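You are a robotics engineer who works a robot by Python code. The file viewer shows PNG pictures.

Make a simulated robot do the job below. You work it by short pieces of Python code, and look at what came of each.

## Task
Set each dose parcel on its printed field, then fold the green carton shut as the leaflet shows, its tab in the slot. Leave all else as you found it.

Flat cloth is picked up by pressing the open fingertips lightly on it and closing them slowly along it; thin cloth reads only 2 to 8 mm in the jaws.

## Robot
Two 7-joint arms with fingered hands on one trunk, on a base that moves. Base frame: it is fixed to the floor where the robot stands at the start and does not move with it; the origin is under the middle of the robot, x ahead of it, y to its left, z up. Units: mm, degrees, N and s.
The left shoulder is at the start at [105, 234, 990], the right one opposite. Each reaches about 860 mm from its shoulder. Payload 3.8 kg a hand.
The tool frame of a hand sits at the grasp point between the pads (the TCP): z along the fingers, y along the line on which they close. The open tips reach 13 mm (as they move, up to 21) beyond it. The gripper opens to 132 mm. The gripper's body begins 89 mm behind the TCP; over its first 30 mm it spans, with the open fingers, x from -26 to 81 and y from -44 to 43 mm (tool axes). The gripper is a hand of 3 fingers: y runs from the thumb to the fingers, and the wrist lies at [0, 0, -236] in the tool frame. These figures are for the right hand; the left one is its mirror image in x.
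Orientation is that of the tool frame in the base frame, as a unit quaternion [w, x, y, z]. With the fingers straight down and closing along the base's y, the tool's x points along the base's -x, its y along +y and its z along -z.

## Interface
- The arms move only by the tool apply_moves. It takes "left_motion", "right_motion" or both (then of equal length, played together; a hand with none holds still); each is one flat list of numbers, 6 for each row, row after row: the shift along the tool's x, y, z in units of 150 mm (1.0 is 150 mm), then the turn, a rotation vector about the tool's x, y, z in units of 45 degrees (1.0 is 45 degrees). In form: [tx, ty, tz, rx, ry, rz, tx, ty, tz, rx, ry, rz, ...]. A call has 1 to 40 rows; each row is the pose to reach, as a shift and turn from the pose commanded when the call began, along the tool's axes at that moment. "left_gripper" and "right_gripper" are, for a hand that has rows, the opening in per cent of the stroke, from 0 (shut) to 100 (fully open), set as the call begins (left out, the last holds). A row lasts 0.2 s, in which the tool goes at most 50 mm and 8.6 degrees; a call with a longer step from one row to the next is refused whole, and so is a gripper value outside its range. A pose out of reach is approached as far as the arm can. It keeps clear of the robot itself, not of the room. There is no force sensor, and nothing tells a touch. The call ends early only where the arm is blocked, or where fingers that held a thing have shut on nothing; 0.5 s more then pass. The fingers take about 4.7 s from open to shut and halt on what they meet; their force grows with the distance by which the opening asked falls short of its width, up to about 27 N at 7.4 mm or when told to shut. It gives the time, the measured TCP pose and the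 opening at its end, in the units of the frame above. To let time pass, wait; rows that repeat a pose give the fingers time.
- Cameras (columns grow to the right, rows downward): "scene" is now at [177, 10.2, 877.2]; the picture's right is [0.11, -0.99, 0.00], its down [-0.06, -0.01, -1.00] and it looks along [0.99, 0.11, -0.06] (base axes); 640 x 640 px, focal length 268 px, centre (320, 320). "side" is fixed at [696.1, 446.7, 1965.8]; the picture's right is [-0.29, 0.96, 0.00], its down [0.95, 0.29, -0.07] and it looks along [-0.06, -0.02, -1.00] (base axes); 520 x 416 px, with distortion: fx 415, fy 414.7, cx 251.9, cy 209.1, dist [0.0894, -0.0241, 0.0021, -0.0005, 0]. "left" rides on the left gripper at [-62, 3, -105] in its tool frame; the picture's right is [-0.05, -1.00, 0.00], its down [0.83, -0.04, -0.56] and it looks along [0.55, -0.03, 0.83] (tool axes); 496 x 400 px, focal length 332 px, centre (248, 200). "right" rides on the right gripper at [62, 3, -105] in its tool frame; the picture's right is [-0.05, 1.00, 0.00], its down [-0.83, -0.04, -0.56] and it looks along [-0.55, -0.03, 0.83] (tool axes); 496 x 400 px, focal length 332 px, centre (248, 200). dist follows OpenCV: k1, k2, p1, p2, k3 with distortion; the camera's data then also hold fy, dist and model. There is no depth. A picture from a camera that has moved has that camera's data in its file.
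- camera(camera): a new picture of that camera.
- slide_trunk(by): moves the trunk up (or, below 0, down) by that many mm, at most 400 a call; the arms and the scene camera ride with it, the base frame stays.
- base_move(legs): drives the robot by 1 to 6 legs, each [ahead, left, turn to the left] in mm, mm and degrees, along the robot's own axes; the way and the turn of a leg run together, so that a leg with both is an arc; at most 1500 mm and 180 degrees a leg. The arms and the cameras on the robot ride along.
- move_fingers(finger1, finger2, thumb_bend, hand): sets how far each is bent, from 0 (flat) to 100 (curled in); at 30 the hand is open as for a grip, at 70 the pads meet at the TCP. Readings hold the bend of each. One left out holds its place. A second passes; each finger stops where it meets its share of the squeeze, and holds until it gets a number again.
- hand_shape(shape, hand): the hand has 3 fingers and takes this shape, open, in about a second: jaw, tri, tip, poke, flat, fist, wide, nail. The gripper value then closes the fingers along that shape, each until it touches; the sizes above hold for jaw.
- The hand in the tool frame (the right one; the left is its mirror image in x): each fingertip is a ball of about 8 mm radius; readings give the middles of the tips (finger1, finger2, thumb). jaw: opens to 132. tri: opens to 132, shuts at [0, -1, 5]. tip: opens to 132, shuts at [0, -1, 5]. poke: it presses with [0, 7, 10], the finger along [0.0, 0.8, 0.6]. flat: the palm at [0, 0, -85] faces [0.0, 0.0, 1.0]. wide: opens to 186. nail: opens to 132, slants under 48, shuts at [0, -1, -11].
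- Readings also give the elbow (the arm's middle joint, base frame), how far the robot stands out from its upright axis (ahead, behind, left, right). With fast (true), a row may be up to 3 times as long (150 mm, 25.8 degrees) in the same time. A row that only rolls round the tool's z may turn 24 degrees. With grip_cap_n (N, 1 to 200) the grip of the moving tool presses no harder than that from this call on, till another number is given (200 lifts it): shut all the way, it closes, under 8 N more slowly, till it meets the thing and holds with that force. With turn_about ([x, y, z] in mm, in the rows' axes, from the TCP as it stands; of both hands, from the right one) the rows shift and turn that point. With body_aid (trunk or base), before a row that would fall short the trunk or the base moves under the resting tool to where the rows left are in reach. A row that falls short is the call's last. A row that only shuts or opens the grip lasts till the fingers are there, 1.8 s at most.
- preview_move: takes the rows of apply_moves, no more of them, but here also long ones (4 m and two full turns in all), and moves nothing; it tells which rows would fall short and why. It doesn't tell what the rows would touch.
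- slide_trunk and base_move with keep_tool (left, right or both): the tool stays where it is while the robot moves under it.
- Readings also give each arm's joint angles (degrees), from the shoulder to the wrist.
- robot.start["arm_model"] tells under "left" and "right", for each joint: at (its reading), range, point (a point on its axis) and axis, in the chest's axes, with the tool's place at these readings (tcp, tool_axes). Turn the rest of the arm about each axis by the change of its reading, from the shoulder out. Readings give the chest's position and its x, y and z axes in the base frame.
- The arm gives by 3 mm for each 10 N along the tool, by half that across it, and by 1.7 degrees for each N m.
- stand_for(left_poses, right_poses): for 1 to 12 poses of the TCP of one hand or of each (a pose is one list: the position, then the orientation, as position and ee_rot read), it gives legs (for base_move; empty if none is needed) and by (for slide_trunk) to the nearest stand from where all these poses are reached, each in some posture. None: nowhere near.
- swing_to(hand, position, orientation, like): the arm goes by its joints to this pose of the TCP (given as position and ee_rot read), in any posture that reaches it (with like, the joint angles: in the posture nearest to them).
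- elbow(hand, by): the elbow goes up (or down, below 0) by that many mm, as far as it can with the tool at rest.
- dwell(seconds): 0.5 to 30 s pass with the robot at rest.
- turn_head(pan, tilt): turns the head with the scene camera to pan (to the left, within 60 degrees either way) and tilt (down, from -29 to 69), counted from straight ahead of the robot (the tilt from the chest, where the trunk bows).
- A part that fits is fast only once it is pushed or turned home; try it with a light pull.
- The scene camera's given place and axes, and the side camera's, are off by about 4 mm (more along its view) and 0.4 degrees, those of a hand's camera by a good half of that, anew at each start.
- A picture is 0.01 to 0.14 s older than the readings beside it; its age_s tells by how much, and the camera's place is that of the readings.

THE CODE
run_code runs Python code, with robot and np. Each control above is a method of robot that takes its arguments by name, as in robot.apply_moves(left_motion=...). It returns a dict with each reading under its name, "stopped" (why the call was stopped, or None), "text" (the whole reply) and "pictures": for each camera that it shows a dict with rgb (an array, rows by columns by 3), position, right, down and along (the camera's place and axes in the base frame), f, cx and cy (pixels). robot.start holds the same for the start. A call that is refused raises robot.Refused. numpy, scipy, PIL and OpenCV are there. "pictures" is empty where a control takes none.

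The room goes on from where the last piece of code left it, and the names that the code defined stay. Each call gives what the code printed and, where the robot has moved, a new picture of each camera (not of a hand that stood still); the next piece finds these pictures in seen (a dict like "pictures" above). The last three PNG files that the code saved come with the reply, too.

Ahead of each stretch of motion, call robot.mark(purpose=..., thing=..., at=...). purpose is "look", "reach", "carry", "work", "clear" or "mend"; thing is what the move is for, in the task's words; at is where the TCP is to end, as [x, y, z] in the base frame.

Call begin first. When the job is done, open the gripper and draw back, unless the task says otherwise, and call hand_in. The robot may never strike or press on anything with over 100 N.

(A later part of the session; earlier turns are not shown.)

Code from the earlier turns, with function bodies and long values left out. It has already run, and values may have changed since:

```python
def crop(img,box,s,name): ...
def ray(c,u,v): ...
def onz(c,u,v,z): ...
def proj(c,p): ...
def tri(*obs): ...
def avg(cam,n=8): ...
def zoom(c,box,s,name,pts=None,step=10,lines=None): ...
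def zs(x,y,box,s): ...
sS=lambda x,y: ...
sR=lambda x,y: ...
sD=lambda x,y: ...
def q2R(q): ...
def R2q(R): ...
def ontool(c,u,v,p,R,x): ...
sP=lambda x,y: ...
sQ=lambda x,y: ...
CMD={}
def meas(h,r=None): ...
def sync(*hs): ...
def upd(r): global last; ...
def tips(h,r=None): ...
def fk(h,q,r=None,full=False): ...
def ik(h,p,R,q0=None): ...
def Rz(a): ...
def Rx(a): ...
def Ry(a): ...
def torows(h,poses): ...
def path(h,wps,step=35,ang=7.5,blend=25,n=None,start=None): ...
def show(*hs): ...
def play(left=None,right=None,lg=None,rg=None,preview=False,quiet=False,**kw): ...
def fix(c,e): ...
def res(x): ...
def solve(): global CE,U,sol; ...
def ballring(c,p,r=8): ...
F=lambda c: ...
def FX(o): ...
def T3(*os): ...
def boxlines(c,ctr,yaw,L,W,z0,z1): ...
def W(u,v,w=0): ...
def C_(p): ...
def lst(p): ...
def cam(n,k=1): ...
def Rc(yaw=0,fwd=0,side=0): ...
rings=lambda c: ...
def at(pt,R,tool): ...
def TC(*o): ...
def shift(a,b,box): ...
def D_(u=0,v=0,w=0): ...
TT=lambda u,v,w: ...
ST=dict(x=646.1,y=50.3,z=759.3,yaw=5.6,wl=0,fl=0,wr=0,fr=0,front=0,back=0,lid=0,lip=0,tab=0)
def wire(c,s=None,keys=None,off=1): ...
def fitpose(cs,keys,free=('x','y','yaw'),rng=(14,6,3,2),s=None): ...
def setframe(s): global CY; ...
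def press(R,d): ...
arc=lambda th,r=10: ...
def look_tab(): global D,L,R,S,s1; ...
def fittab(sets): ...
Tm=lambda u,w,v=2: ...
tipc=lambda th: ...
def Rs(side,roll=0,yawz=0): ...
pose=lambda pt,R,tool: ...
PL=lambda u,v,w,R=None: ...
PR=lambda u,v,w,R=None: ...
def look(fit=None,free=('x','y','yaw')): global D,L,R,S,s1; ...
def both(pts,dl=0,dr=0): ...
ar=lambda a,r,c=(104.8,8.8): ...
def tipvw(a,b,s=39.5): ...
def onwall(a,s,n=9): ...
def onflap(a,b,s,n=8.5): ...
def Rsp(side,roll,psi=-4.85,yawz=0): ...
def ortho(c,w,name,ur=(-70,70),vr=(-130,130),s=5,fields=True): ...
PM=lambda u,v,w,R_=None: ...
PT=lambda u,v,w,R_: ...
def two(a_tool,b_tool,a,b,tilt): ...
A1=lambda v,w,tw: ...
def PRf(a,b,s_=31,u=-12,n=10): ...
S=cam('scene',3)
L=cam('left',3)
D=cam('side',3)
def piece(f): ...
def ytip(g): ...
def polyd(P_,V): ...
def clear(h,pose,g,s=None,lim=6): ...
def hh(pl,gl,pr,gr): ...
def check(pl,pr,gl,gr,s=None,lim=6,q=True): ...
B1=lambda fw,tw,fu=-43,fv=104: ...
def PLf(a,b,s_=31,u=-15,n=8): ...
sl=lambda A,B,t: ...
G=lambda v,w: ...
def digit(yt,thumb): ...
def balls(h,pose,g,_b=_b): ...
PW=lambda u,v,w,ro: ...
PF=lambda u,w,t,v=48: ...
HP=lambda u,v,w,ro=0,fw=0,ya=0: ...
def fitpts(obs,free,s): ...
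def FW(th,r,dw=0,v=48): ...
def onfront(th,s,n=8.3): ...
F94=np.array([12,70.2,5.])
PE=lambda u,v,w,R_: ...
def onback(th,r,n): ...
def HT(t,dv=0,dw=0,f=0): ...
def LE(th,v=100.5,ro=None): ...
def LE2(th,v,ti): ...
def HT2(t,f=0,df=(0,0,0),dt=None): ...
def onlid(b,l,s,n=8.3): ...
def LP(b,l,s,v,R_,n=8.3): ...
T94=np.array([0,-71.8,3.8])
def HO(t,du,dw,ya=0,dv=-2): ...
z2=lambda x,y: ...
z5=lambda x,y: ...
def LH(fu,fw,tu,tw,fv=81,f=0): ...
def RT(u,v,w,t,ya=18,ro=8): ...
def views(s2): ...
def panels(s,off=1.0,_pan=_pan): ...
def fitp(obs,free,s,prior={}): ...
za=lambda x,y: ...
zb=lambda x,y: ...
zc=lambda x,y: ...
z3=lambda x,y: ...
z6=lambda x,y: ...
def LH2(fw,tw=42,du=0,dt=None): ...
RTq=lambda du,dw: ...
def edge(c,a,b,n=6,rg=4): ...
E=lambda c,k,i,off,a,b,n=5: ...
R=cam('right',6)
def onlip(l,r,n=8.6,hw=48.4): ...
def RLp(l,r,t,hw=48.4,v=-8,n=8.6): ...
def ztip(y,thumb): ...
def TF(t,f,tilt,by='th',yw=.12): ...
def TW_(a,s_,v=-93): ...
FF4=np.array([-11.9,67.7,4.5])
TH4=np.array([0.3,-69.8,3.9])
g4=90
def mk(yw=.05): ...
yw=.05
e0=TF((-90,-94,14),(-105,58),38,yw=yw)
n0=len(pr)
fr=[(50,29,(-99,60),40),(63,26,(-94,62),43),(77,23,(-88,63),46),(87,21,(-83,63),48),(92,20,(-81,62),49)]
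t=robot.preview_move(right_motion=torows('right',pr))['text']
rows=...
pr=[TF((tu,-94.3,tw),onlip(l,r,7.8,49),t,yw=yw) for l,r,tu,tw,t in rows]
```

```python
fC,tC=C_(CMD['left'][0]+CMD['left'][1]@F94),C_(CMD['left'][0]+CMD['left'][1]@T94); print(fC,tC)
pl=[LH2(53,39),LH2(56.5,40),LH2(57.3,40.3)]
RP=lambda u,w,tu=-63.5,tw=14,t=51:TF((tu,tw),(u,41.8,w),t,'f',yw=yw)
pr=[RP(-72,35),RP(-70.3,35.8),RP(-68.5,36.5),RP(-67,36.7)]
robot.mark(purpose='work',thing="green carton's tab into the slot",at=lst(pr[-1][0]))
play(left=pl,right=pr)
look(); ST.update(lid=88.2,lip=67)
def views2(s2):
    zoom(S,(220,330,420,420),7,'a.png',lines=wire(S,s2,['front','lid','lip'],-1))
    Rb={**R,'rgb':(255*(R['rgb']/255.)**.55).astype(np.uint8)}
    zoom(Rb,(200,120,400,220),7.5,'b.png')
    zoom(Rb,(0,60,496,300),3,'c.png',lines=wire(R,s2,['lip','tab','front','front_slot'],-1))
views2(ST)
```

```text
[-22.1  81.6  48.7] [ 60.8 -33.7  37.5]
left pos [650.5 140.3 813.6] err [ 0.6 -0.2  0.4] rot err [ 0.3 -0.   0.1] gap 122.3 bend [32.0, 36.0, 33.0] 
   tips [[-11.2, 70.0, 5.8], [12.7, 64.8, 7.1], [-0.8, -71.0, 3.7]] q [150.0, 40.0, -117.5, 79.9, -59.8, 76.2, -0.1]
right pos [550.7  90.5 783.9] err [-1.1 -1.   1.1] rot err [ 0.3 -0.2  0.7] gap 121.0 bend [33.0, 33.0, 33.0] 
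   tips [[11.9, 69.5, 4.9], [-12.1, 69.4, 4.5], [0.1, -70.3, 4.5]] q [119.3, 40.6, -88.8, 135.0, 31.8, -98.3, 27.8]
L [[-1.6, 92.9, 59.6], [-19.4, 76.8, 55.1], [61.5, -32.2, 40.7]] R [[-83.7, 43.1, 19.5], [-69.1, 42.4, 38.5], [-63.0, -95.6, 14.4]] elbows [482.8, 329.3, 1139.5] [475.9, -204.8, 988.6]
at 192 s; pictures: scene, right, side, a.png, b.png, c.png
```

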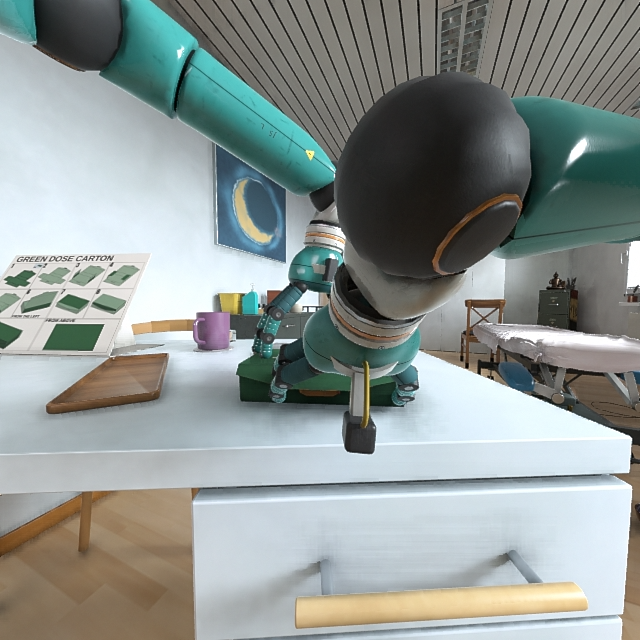

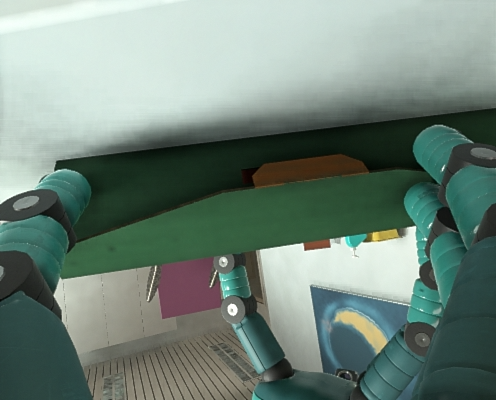

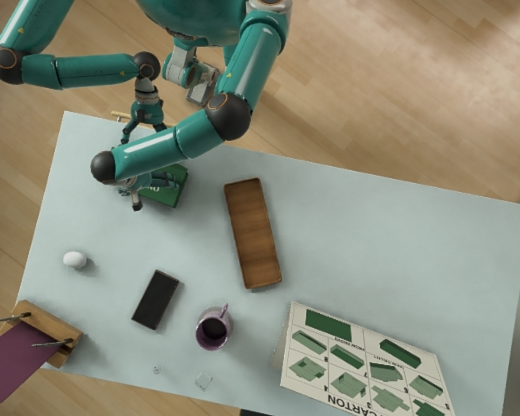

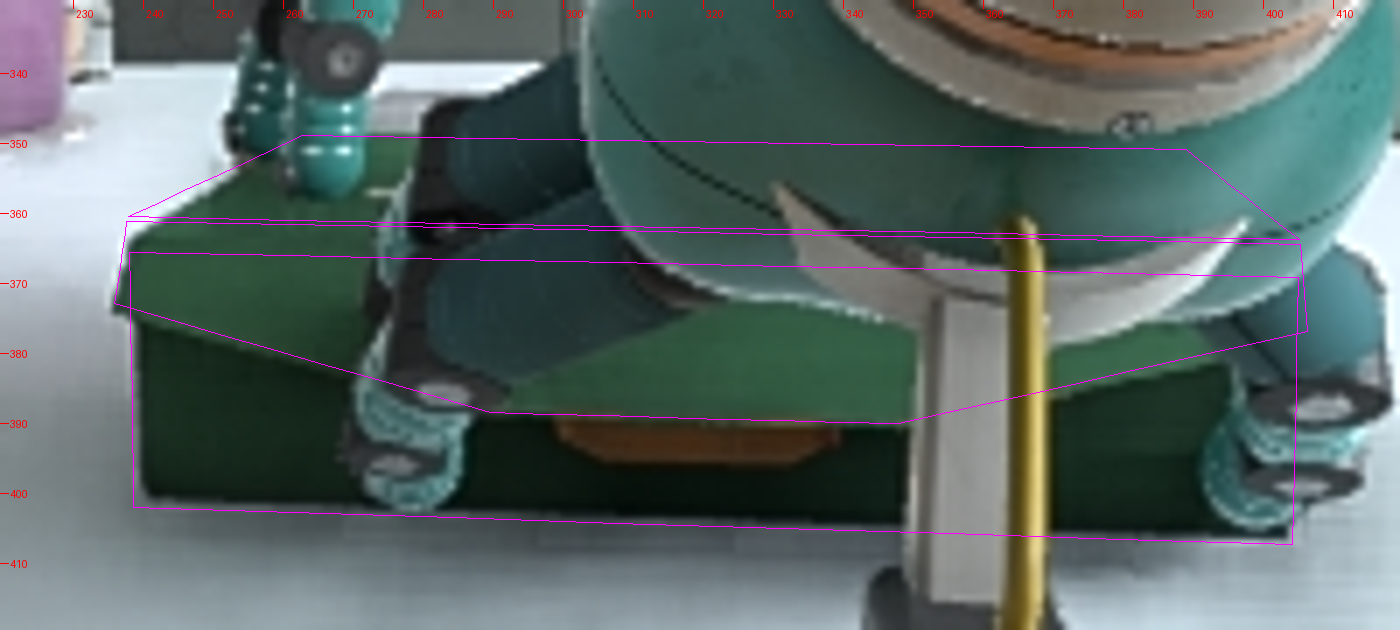

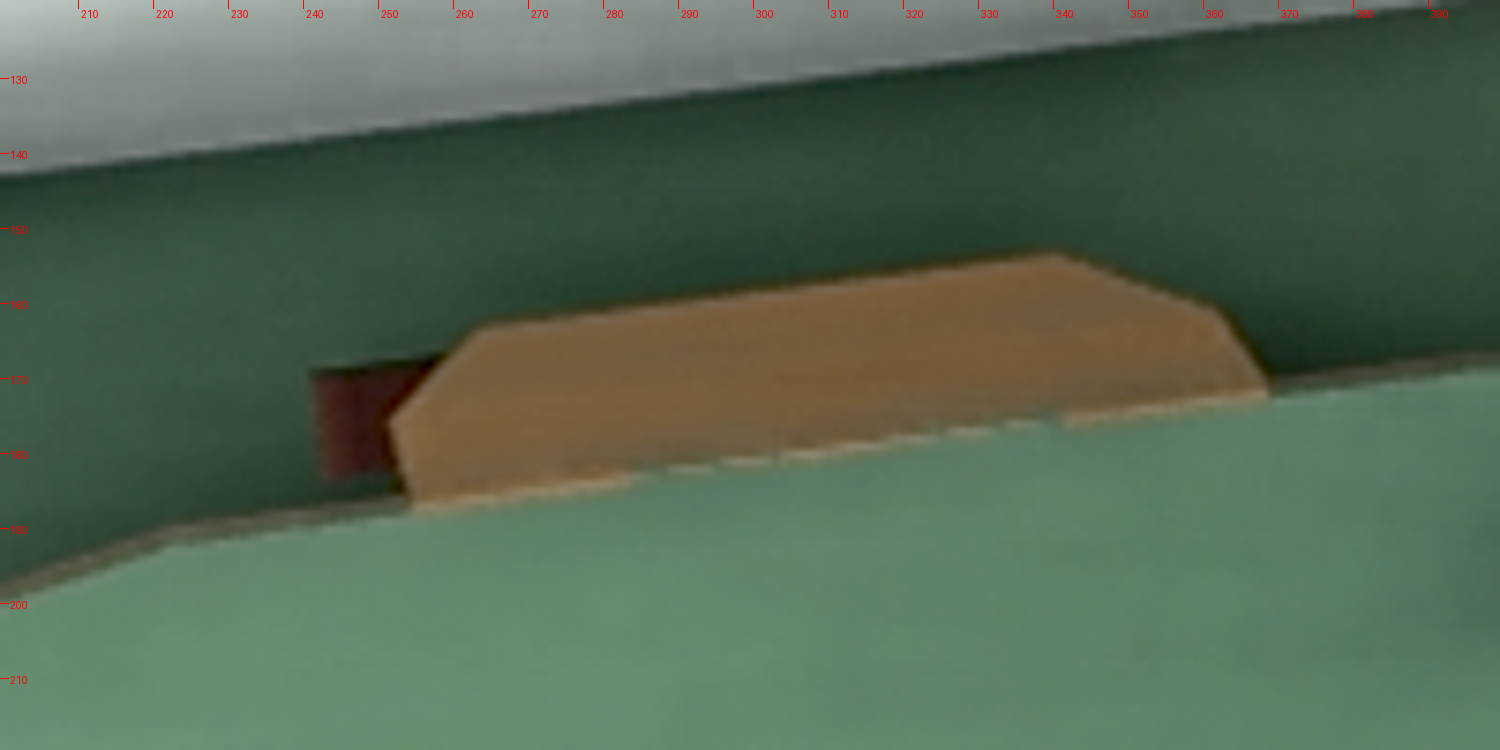

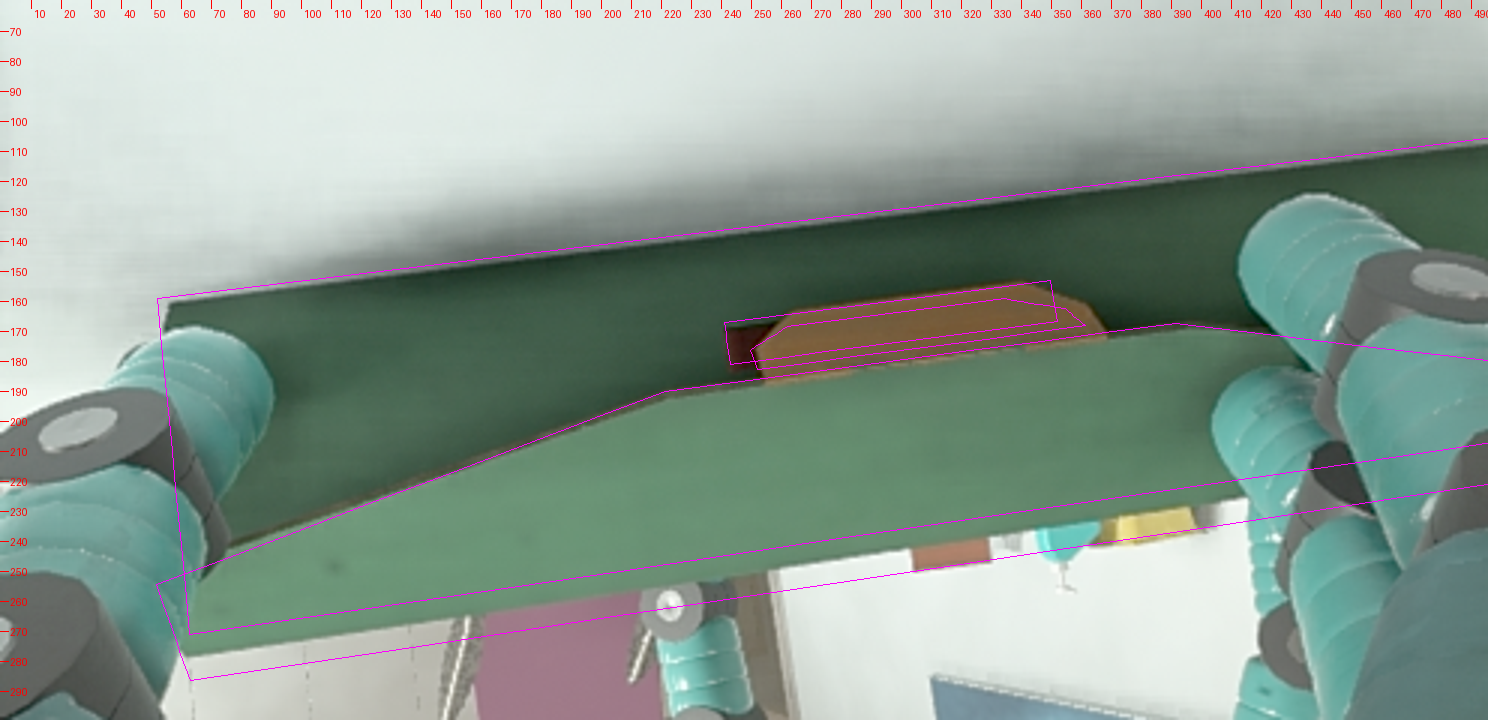

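```python
z7=lambda x,y:zs(x,y,(200,120),7.5); z3b=lambda x,y:zs(x,y,(0,60),3)
def report(s):
    M={k:(v-[s['x'],s['y'],s['z']])@Rz(s['yaw']) for k,v in panels({**s,'rol':0,'pit':0},0).items()}
    print('hinge',M['lip'][0][[0,2]].round(1),'tab root',M['tab'][0][[0,2]].round(1),'tip',M['tab'][2][[0,2]].round(1),'slot',M['front_slot'][:2][:,[0,2]].round(1).tolist(),'wall top',M['front'][1][[0,2]].round(1))
obs=[(R,'front',0,-1,z3b(168,303)),(R,'front_slot',0,-1,z7(311,369)),(R,'front_slot',1,-1,z7(326,481)),(R,'tab',2,-1,z7(481,329)),(R,'tab',3,-1,z7(1057,252)),(R,'tab',1,-1,z7(389,423)),(R,'tab',4,-1,z7(1220,310)),(R,'lip',2,-1,z7(172,547)),(R,'lip',(2,3),-1,z7(1450,374)),(R,'lip',0,-1,z3b(186,657))]
obs+=E(R,'front',(0,3),-1,z3b(220,297),z3b(1450,147),5)+E(R,'lip',(0,5),-1,z3b(260,645),z3b(1150,510),2)
s2=fitp(obs,('x','y','z','yaw','front','back','lid','lip','tab'),{**ST,'lid':90,'lip':54},prior={'yaw':(-2.2,.5),'back':(90,1),'front':(89,1.5),'tab':(83,1.5)}); report(s2)
```

```text
{'x': (627.1, 0.9), 'y': (114.1, 0.4), 'z': (759.6, 0.3), 'yaw': (-2.3, 0.3), 'front': (89.3, 1.5), 'back': (90.7, 1.0), 'lid': (89.3, 1.1), 'lip': (49.3, 1.1), 'tab': (84.5, 1.5)} 
 [-1.3, 0.2, -0.2, -0.1, -0.2, -1.3, 0.4, -0.5, 0.2, -0.0, -0.1, -1.4, -0.4, -0.7, -0.3, 0.5, -0.7, 2.3, 0.3, -0.2, -0.5, -0.3, -0.1, -0.2, -0.1, -0.6, -0.2, 0.7, 0.2, 1.0]
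hinge [-54.6  49.3] tab root [-74.9  25.7] tip [-65.9  16.3] slot [[-52.5, 14.4], [-52.5, 20.5]] wall top [-52.9  47.2]
at 192 s; pictures: none, as the robot has not moved
```

```python
pl=[LH2(60,40.3,0,-.5),LH2(61.5,40.3,0,-1)]
pr=[RP(-66.6,36.6,-63),RP(-65.3,36.1,-62.5),RP(-64,35.4,-62)]
robot.mark(purpose='work',thing="green carton's tab into the slot",at=lst(pr[-1][0]))
play(left=pl,right=pr)
look(); s2={**s2,'lid':87.4,'lip':67}; views2(s2)
```

```text
left pos [650.8 140.2 814.6] err [ 1.3 -0.1 -0.7] rot err [-0.1 -0.2  0.7] gap 124.5 bend [32.0, 33.0, 32.0] 
   tips [[-11.2, 70.0, 5.8], [12.1, 70.8, 6.7], [-0.4, -72.1, 4.2]] q [149.7, 39.0, -117.4, 78.2, -59.3, 77.8, -0.7]
right pos [552.6  91.9 784.5] err [-1.5  0.6  2.3] rot err [ 0.5 -0.1  0.7] gap 121.2 bend [33.0, 32.0, 33.0] 
   tips [[11.9, 69.5, 4.9], [-12.1, 69.4, 4.5], [0.1, -70.3, 4.5]] q [119.4, 40.1, -88.5, 134.2, 32.6, -98.9, 27.9]
L [[-1.4, 92.6, 62.0], [-21.9, 81.8, 59.0], [62.1, -32.9, 39.6]] R [[-81.0, 44.7, 19.6], [-66.3, 44.0, 38.6], [-62.1, -94.3, 15.5]] elbows [480.3, 326.3, 1137.7] [473.1, -202.7, 989.1]
at 193 s; pictures: scene, side, a.png, b.png, c.png
```

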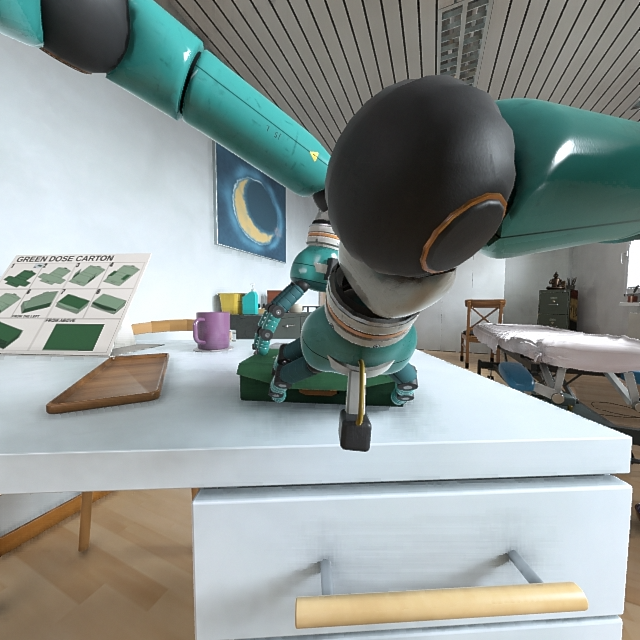

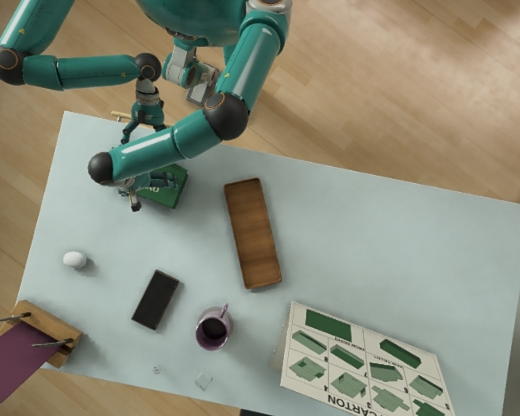

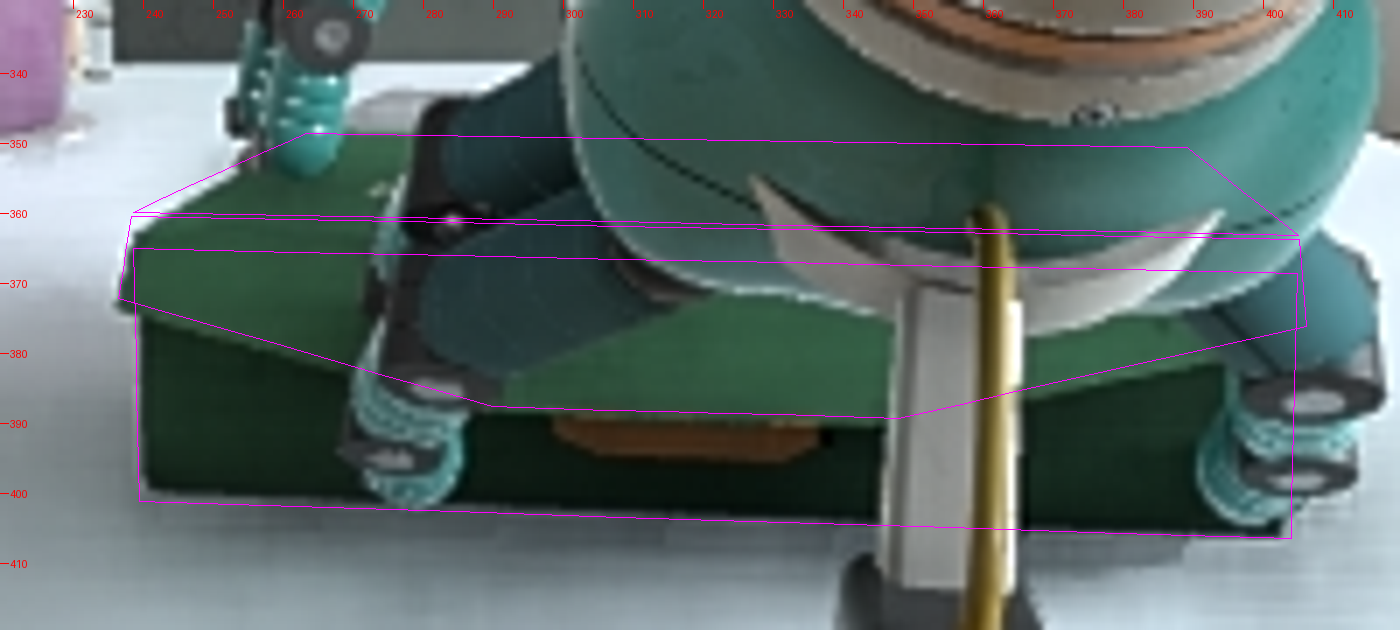

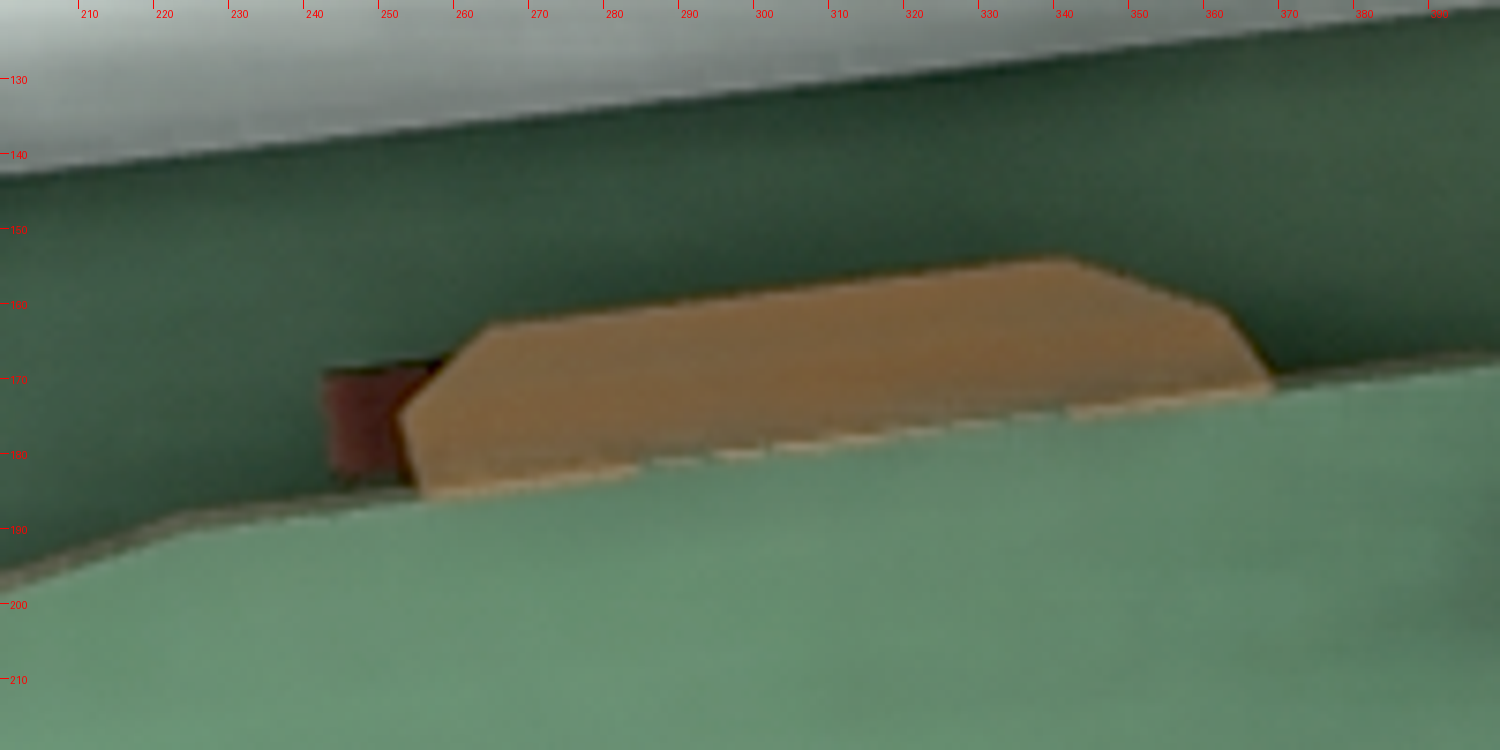

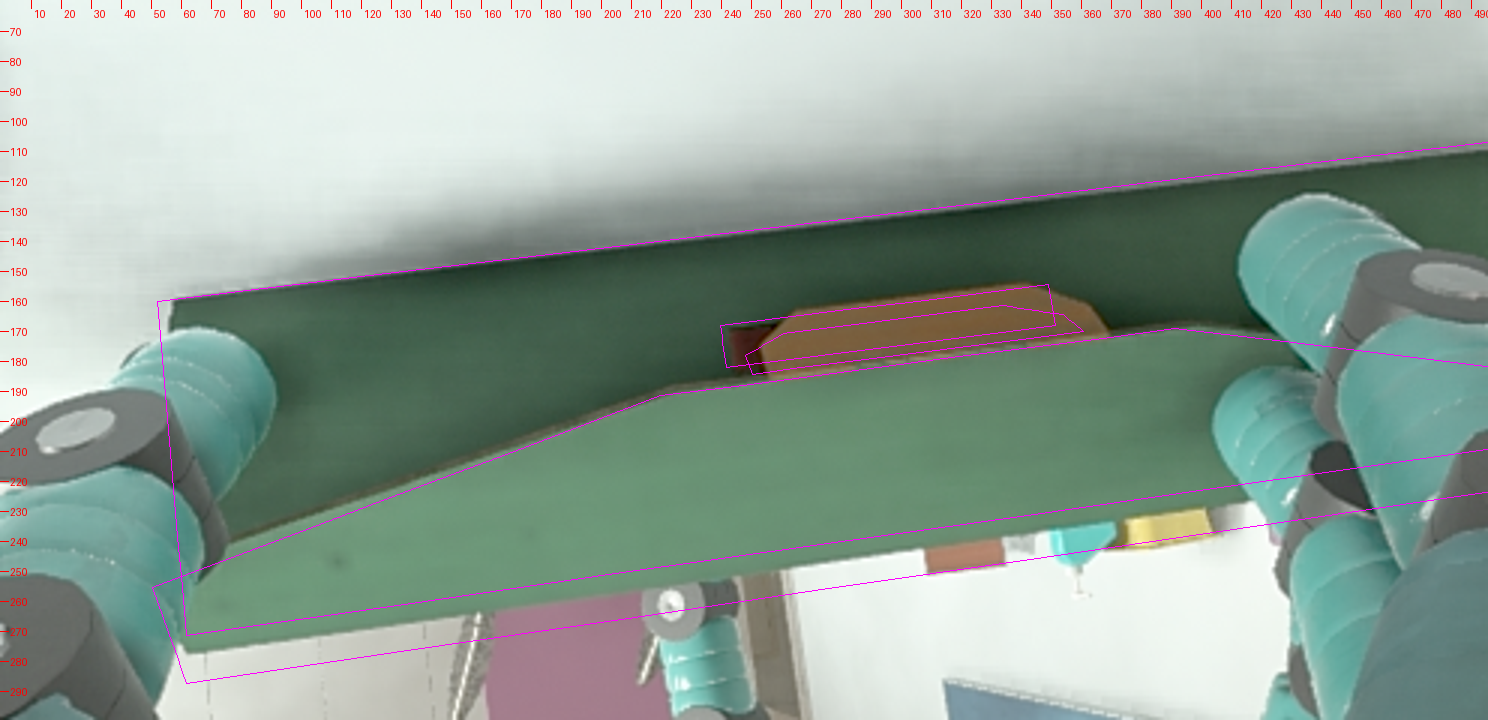

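```python
look()
print(s2)
```

```text
L [[-1.4, 92.6, 62.0], [-21.9, 81.8, 59.0], [62.1, -32.9, 39.6]] R [[-81.0, 44.7, 19.6], [-66.3, 44.0, 38.6], [-62.1, -94.3, 15.5]] elbows [480.3, 326.3, 1137.7] [473.1, -202.7, 989.1]
{'x': 627.0869159609686, 'y': 114.07834451353304, 'z': 759.6247075793184, 'yaw': -2.3234448656889737, 'wl': 88, 'fl': 90, 'wr': 72, 'fr': 103, 'front': 89.269282759449, 'back': 90.69608601776922, 'lid': 87.4, 'lip': 67, 'tab': 84.50424086085951, 'pit': 0, 'rol': 0}
at 193 s; pictures: none, as the robot has not moved
```

```python
views(s2)
print(ST)
```

```text
{'x': 625.0, 'y': 114.3, 'z': 759.3, 'yaw': -2.2, 'wl': 88, 'fl': 90, 'wr': 72, 'fr': 103, 'front': 90, 'back': 90, 'lid': 88.2, 'lip': 67, 'tab': 83, 'pit': 0, 'rol': 0}
at 193 s; pictures: a.png, b.png, c.png
```

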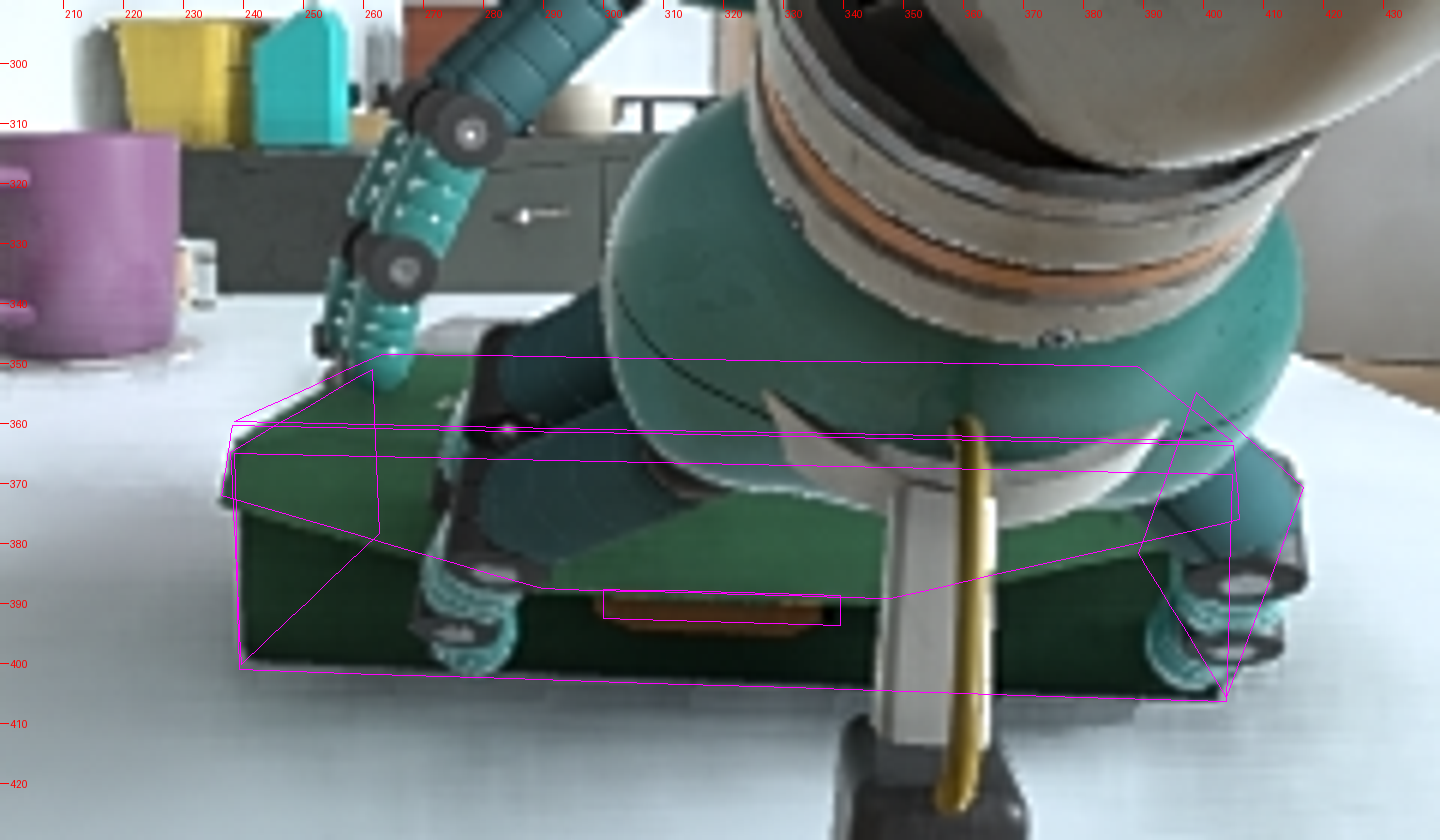

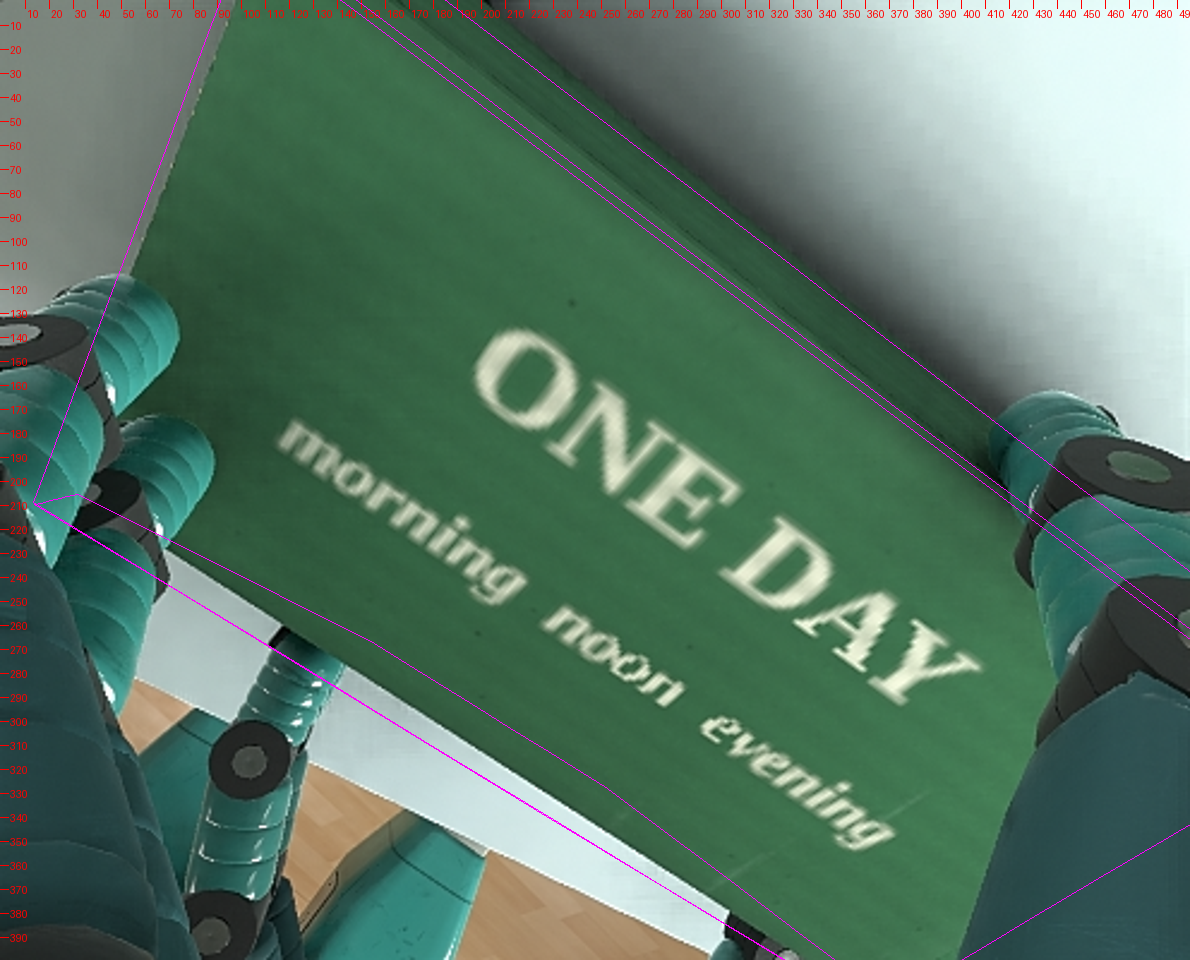

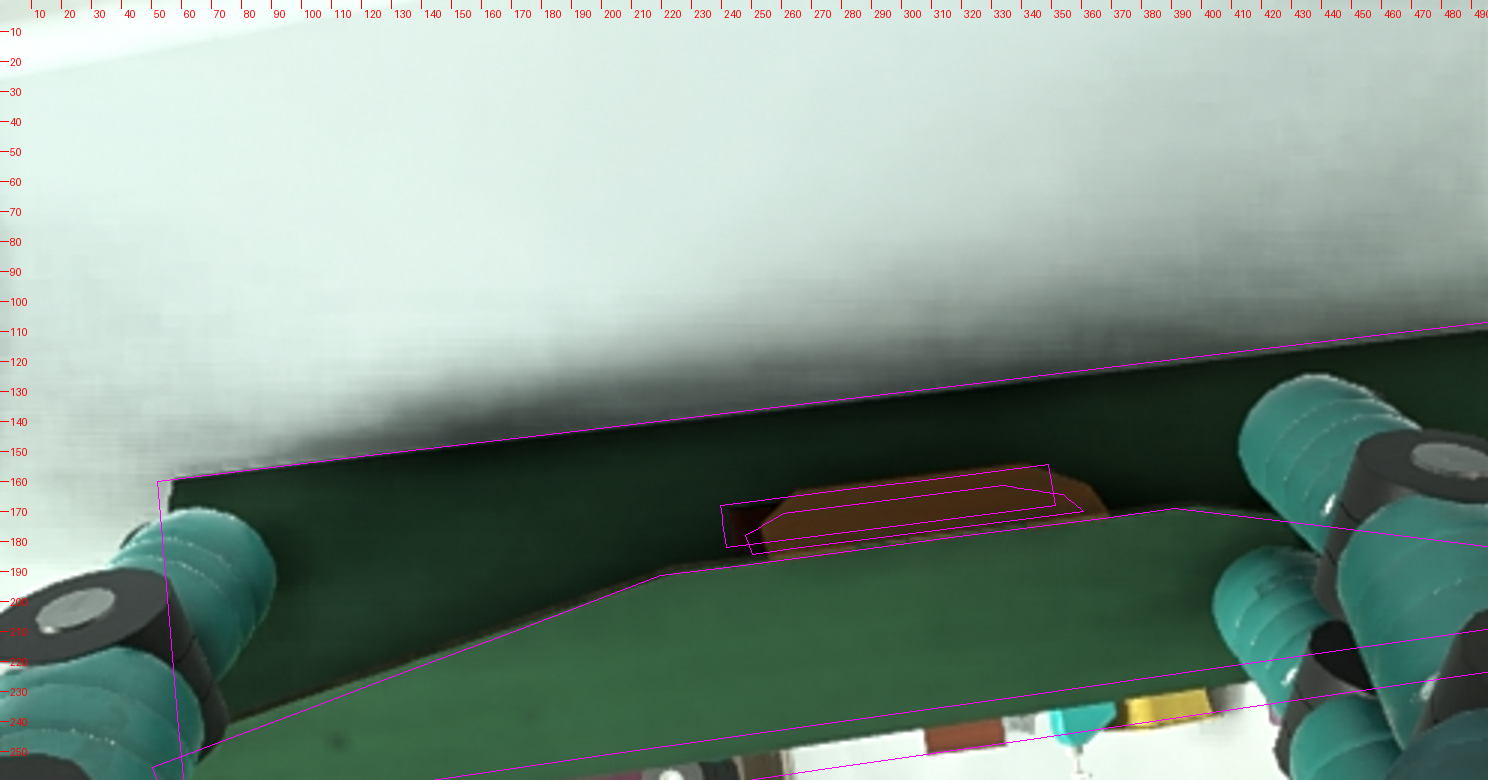

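```python
Rb={**R,'rgb':(255*(R['rgb']/255.)**.55).astype(np.uint8)}
zoom(Rb,(200,120,400,220),7.5,'a.png')
zoom(Rb,(0,60,496,300),3,'b.png')
zoom(D,(0,100,260,300),5,'c.png',lines=wire(D,s2,['lid','wr','wl'],-1))
```

```text
at 193 s; pictures: a.png, b.png, c.png
```

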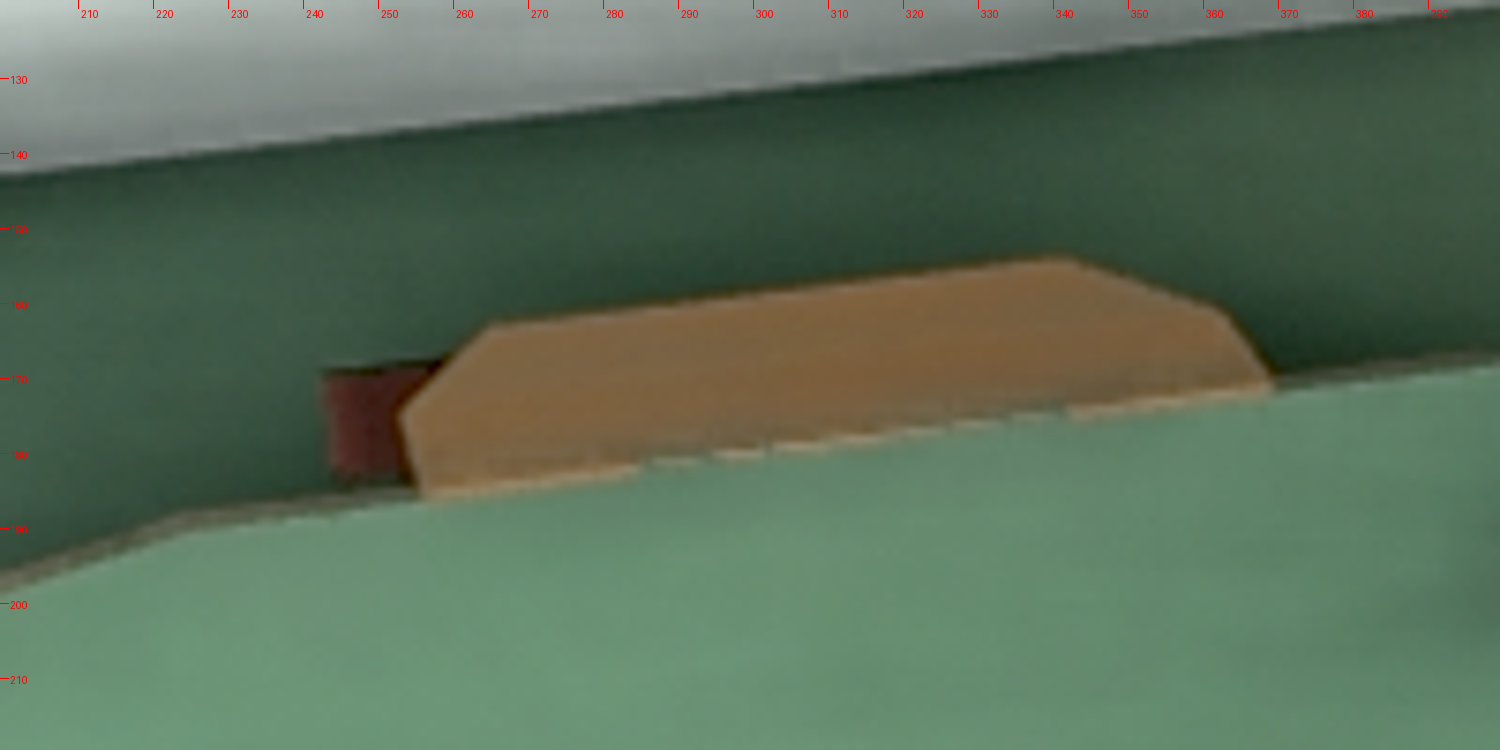

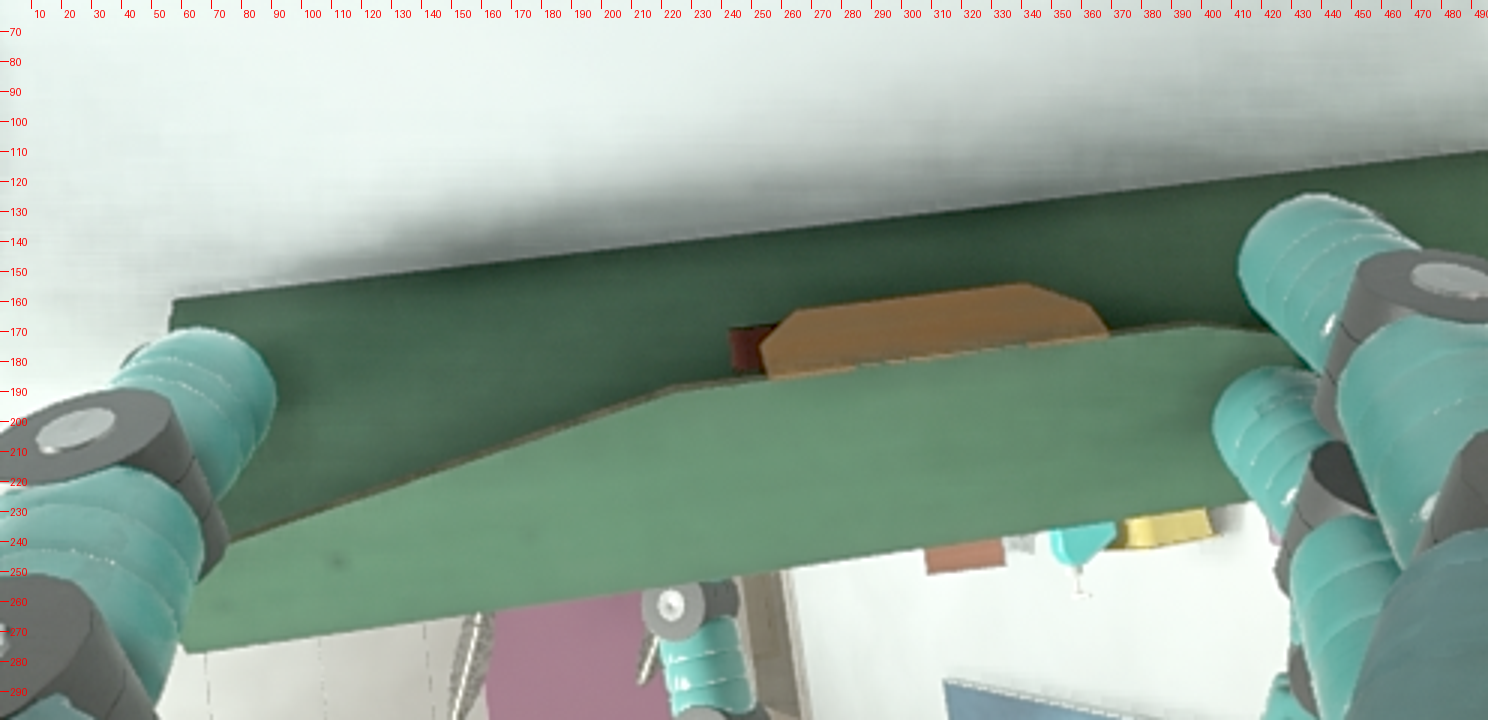

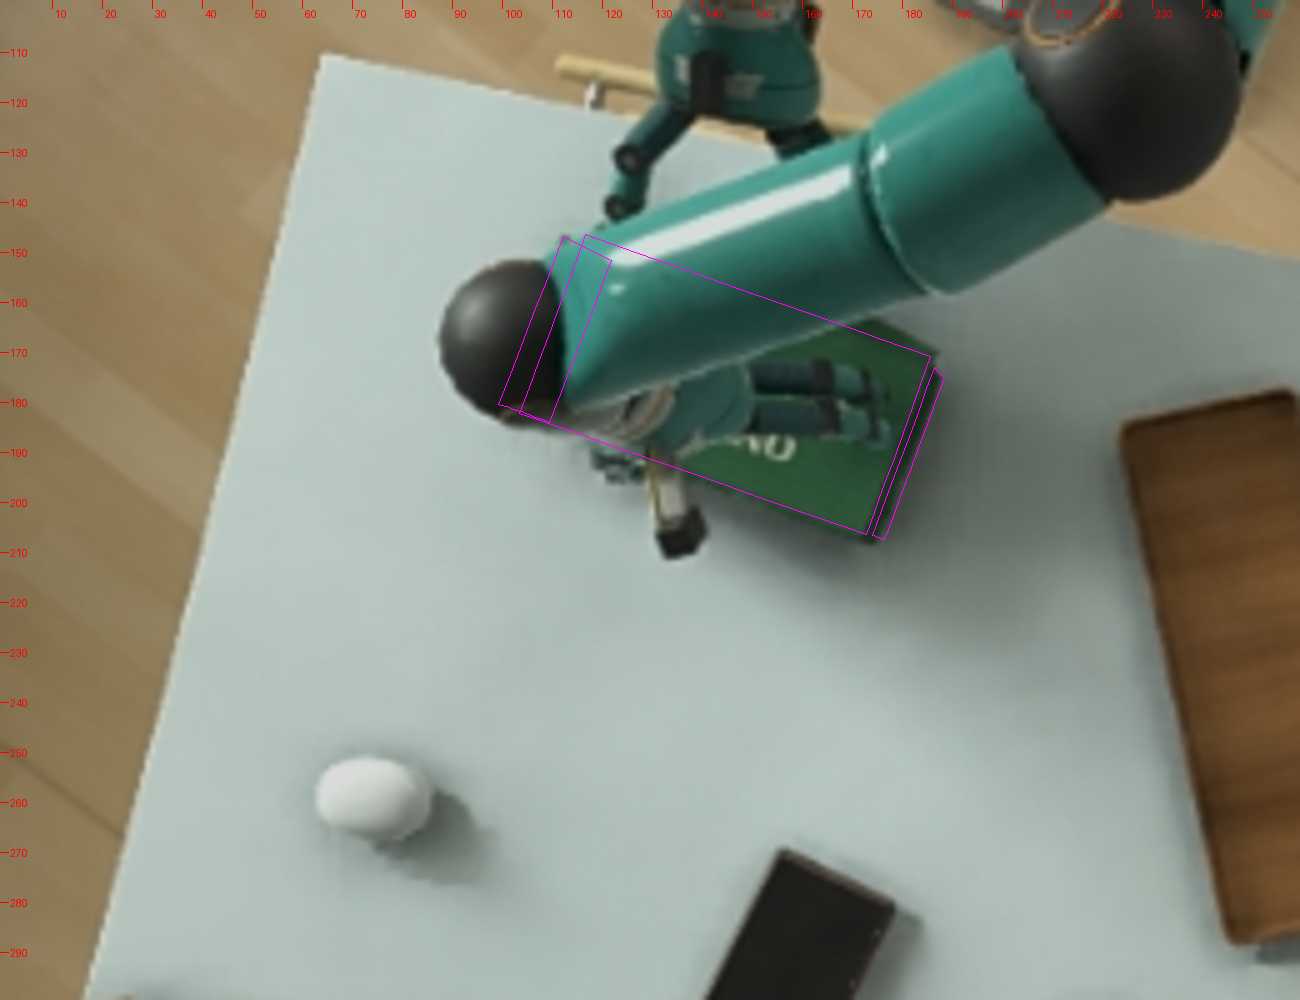

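```python
zl=lambda x,y:zs(x,y,(0,0),2.4)
obs=[(R,'front',0,-1,z3b(172,298)),(R,'front_slot',0,-1,z7(318,369)),(R,'front_slot',1,-1,z7(330,481)),(R,'tab',2,-1,z7(488,324)),(R,'tab',3,-1,z7(1066,255)),(R,'tab',1,-1,z7(398,413)),(R,'tab',4,-1,z7(1224,311)),(R,'lip',2,-1,z7(182,534)),(R,'lip',(2,3),-1,z7(1450,370)),(R,'lip',0,-1,z3b(186,652))]
obs+=E(R,'front',(0,3),-1,z3b(220,292),z3b(1450,155),5)+E(R,'lip',(0,5),-1,z3b(260,642),z3b(1150,514),2)
obsL=E(L,'lid',(1,2),-1,zl(380,690),zl(690,895),4)+E(L,'lid',(2,3),-1,zl(228,20),zl(145,240),3)
s2=fitp(obs,('x','y','z','yaw','front','back','lid','lip','tab'),{**s2,'lid':90,'lip':54},prior={'back':(90.5,1),'front':(89,1.5),'tab':(83,1.5)}); report(s2)
s3=fitp(obs+obsL,('x','y','z','yaw','front','back','lid','lip','tab'),{**s2,'lid':90,'lip':54},prior={'back':(90.5,1),'front':(89,1.5),'tab':(83,1.5)}); report(s3)
views(s3)
```

```text
{'x': (629.9, 1.0), 'y': (113.8, 0.5), 'z': (759.5, 0.3), 'yaw': (-3.6, 0.5), 'front': (89.3, 1.5), 'back': (91.5, 1.1), 'lid': (88.6, 1.2), 'lip': (50.2, 1.2), 'tab': (84.7, 1.6)} 
 [-1.6, 0.7, -0.2, -0.2, 0.1, -1.5, 0.6, -0.3, -0.4, -0.4, 0.0, -0.9, -0.4, -1.0, -0.2, 0.8, -0.9, 2.1, 1.1, -0.1, -0.3, -0.2, -0.1, -0.1, -0.1, 0.3, 1.0, 0.2, 1.1]
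hinge [-55.2  49.3] tab root [-75.2  25.4] tip [-66.   16.2] slot [[-52.5, 14.4], [-52.5, 20.5]] wall top [-52.8  47.2]
{'x': (629.9, 1.1), 'y': (113.4, 0.2), 'z': (759.5, 0.3), 'yaw': (-3.9, 0.2), 'front': (89.3, 1.5), 'back': (91.9, 1.2), 'lid': (88.1, 1.4), 'lip': (50.4, 1.1), 'tab': (84.8, 1.6)} 
 [-2.4, 0.5, -0.4, -0.2, -0.1, -1.4, 0.7, -0.4, -0.4, -0.3, 0.1, -1.0, -0.3, -1.0, -0.1, 0.7, -0.8, 1.0, 1.6, 0.1, -0.2, -0.2, -0.2, -0.4, -0.4, 0.2, -0.3, -0.2, -0.2, -0.2, 0.2, 0.2, 0.5, 1.4, 0.2, 1.2]
hinge [-55.6  49.4] tab root [-75.5  25.4] tip [-66.3  16.2] slot [[-52.5, 14.4], [-52.5, 20.5]] wall top [-52.8  47.2]
at 193 s; pictures: a.png, b.png, c.png
```

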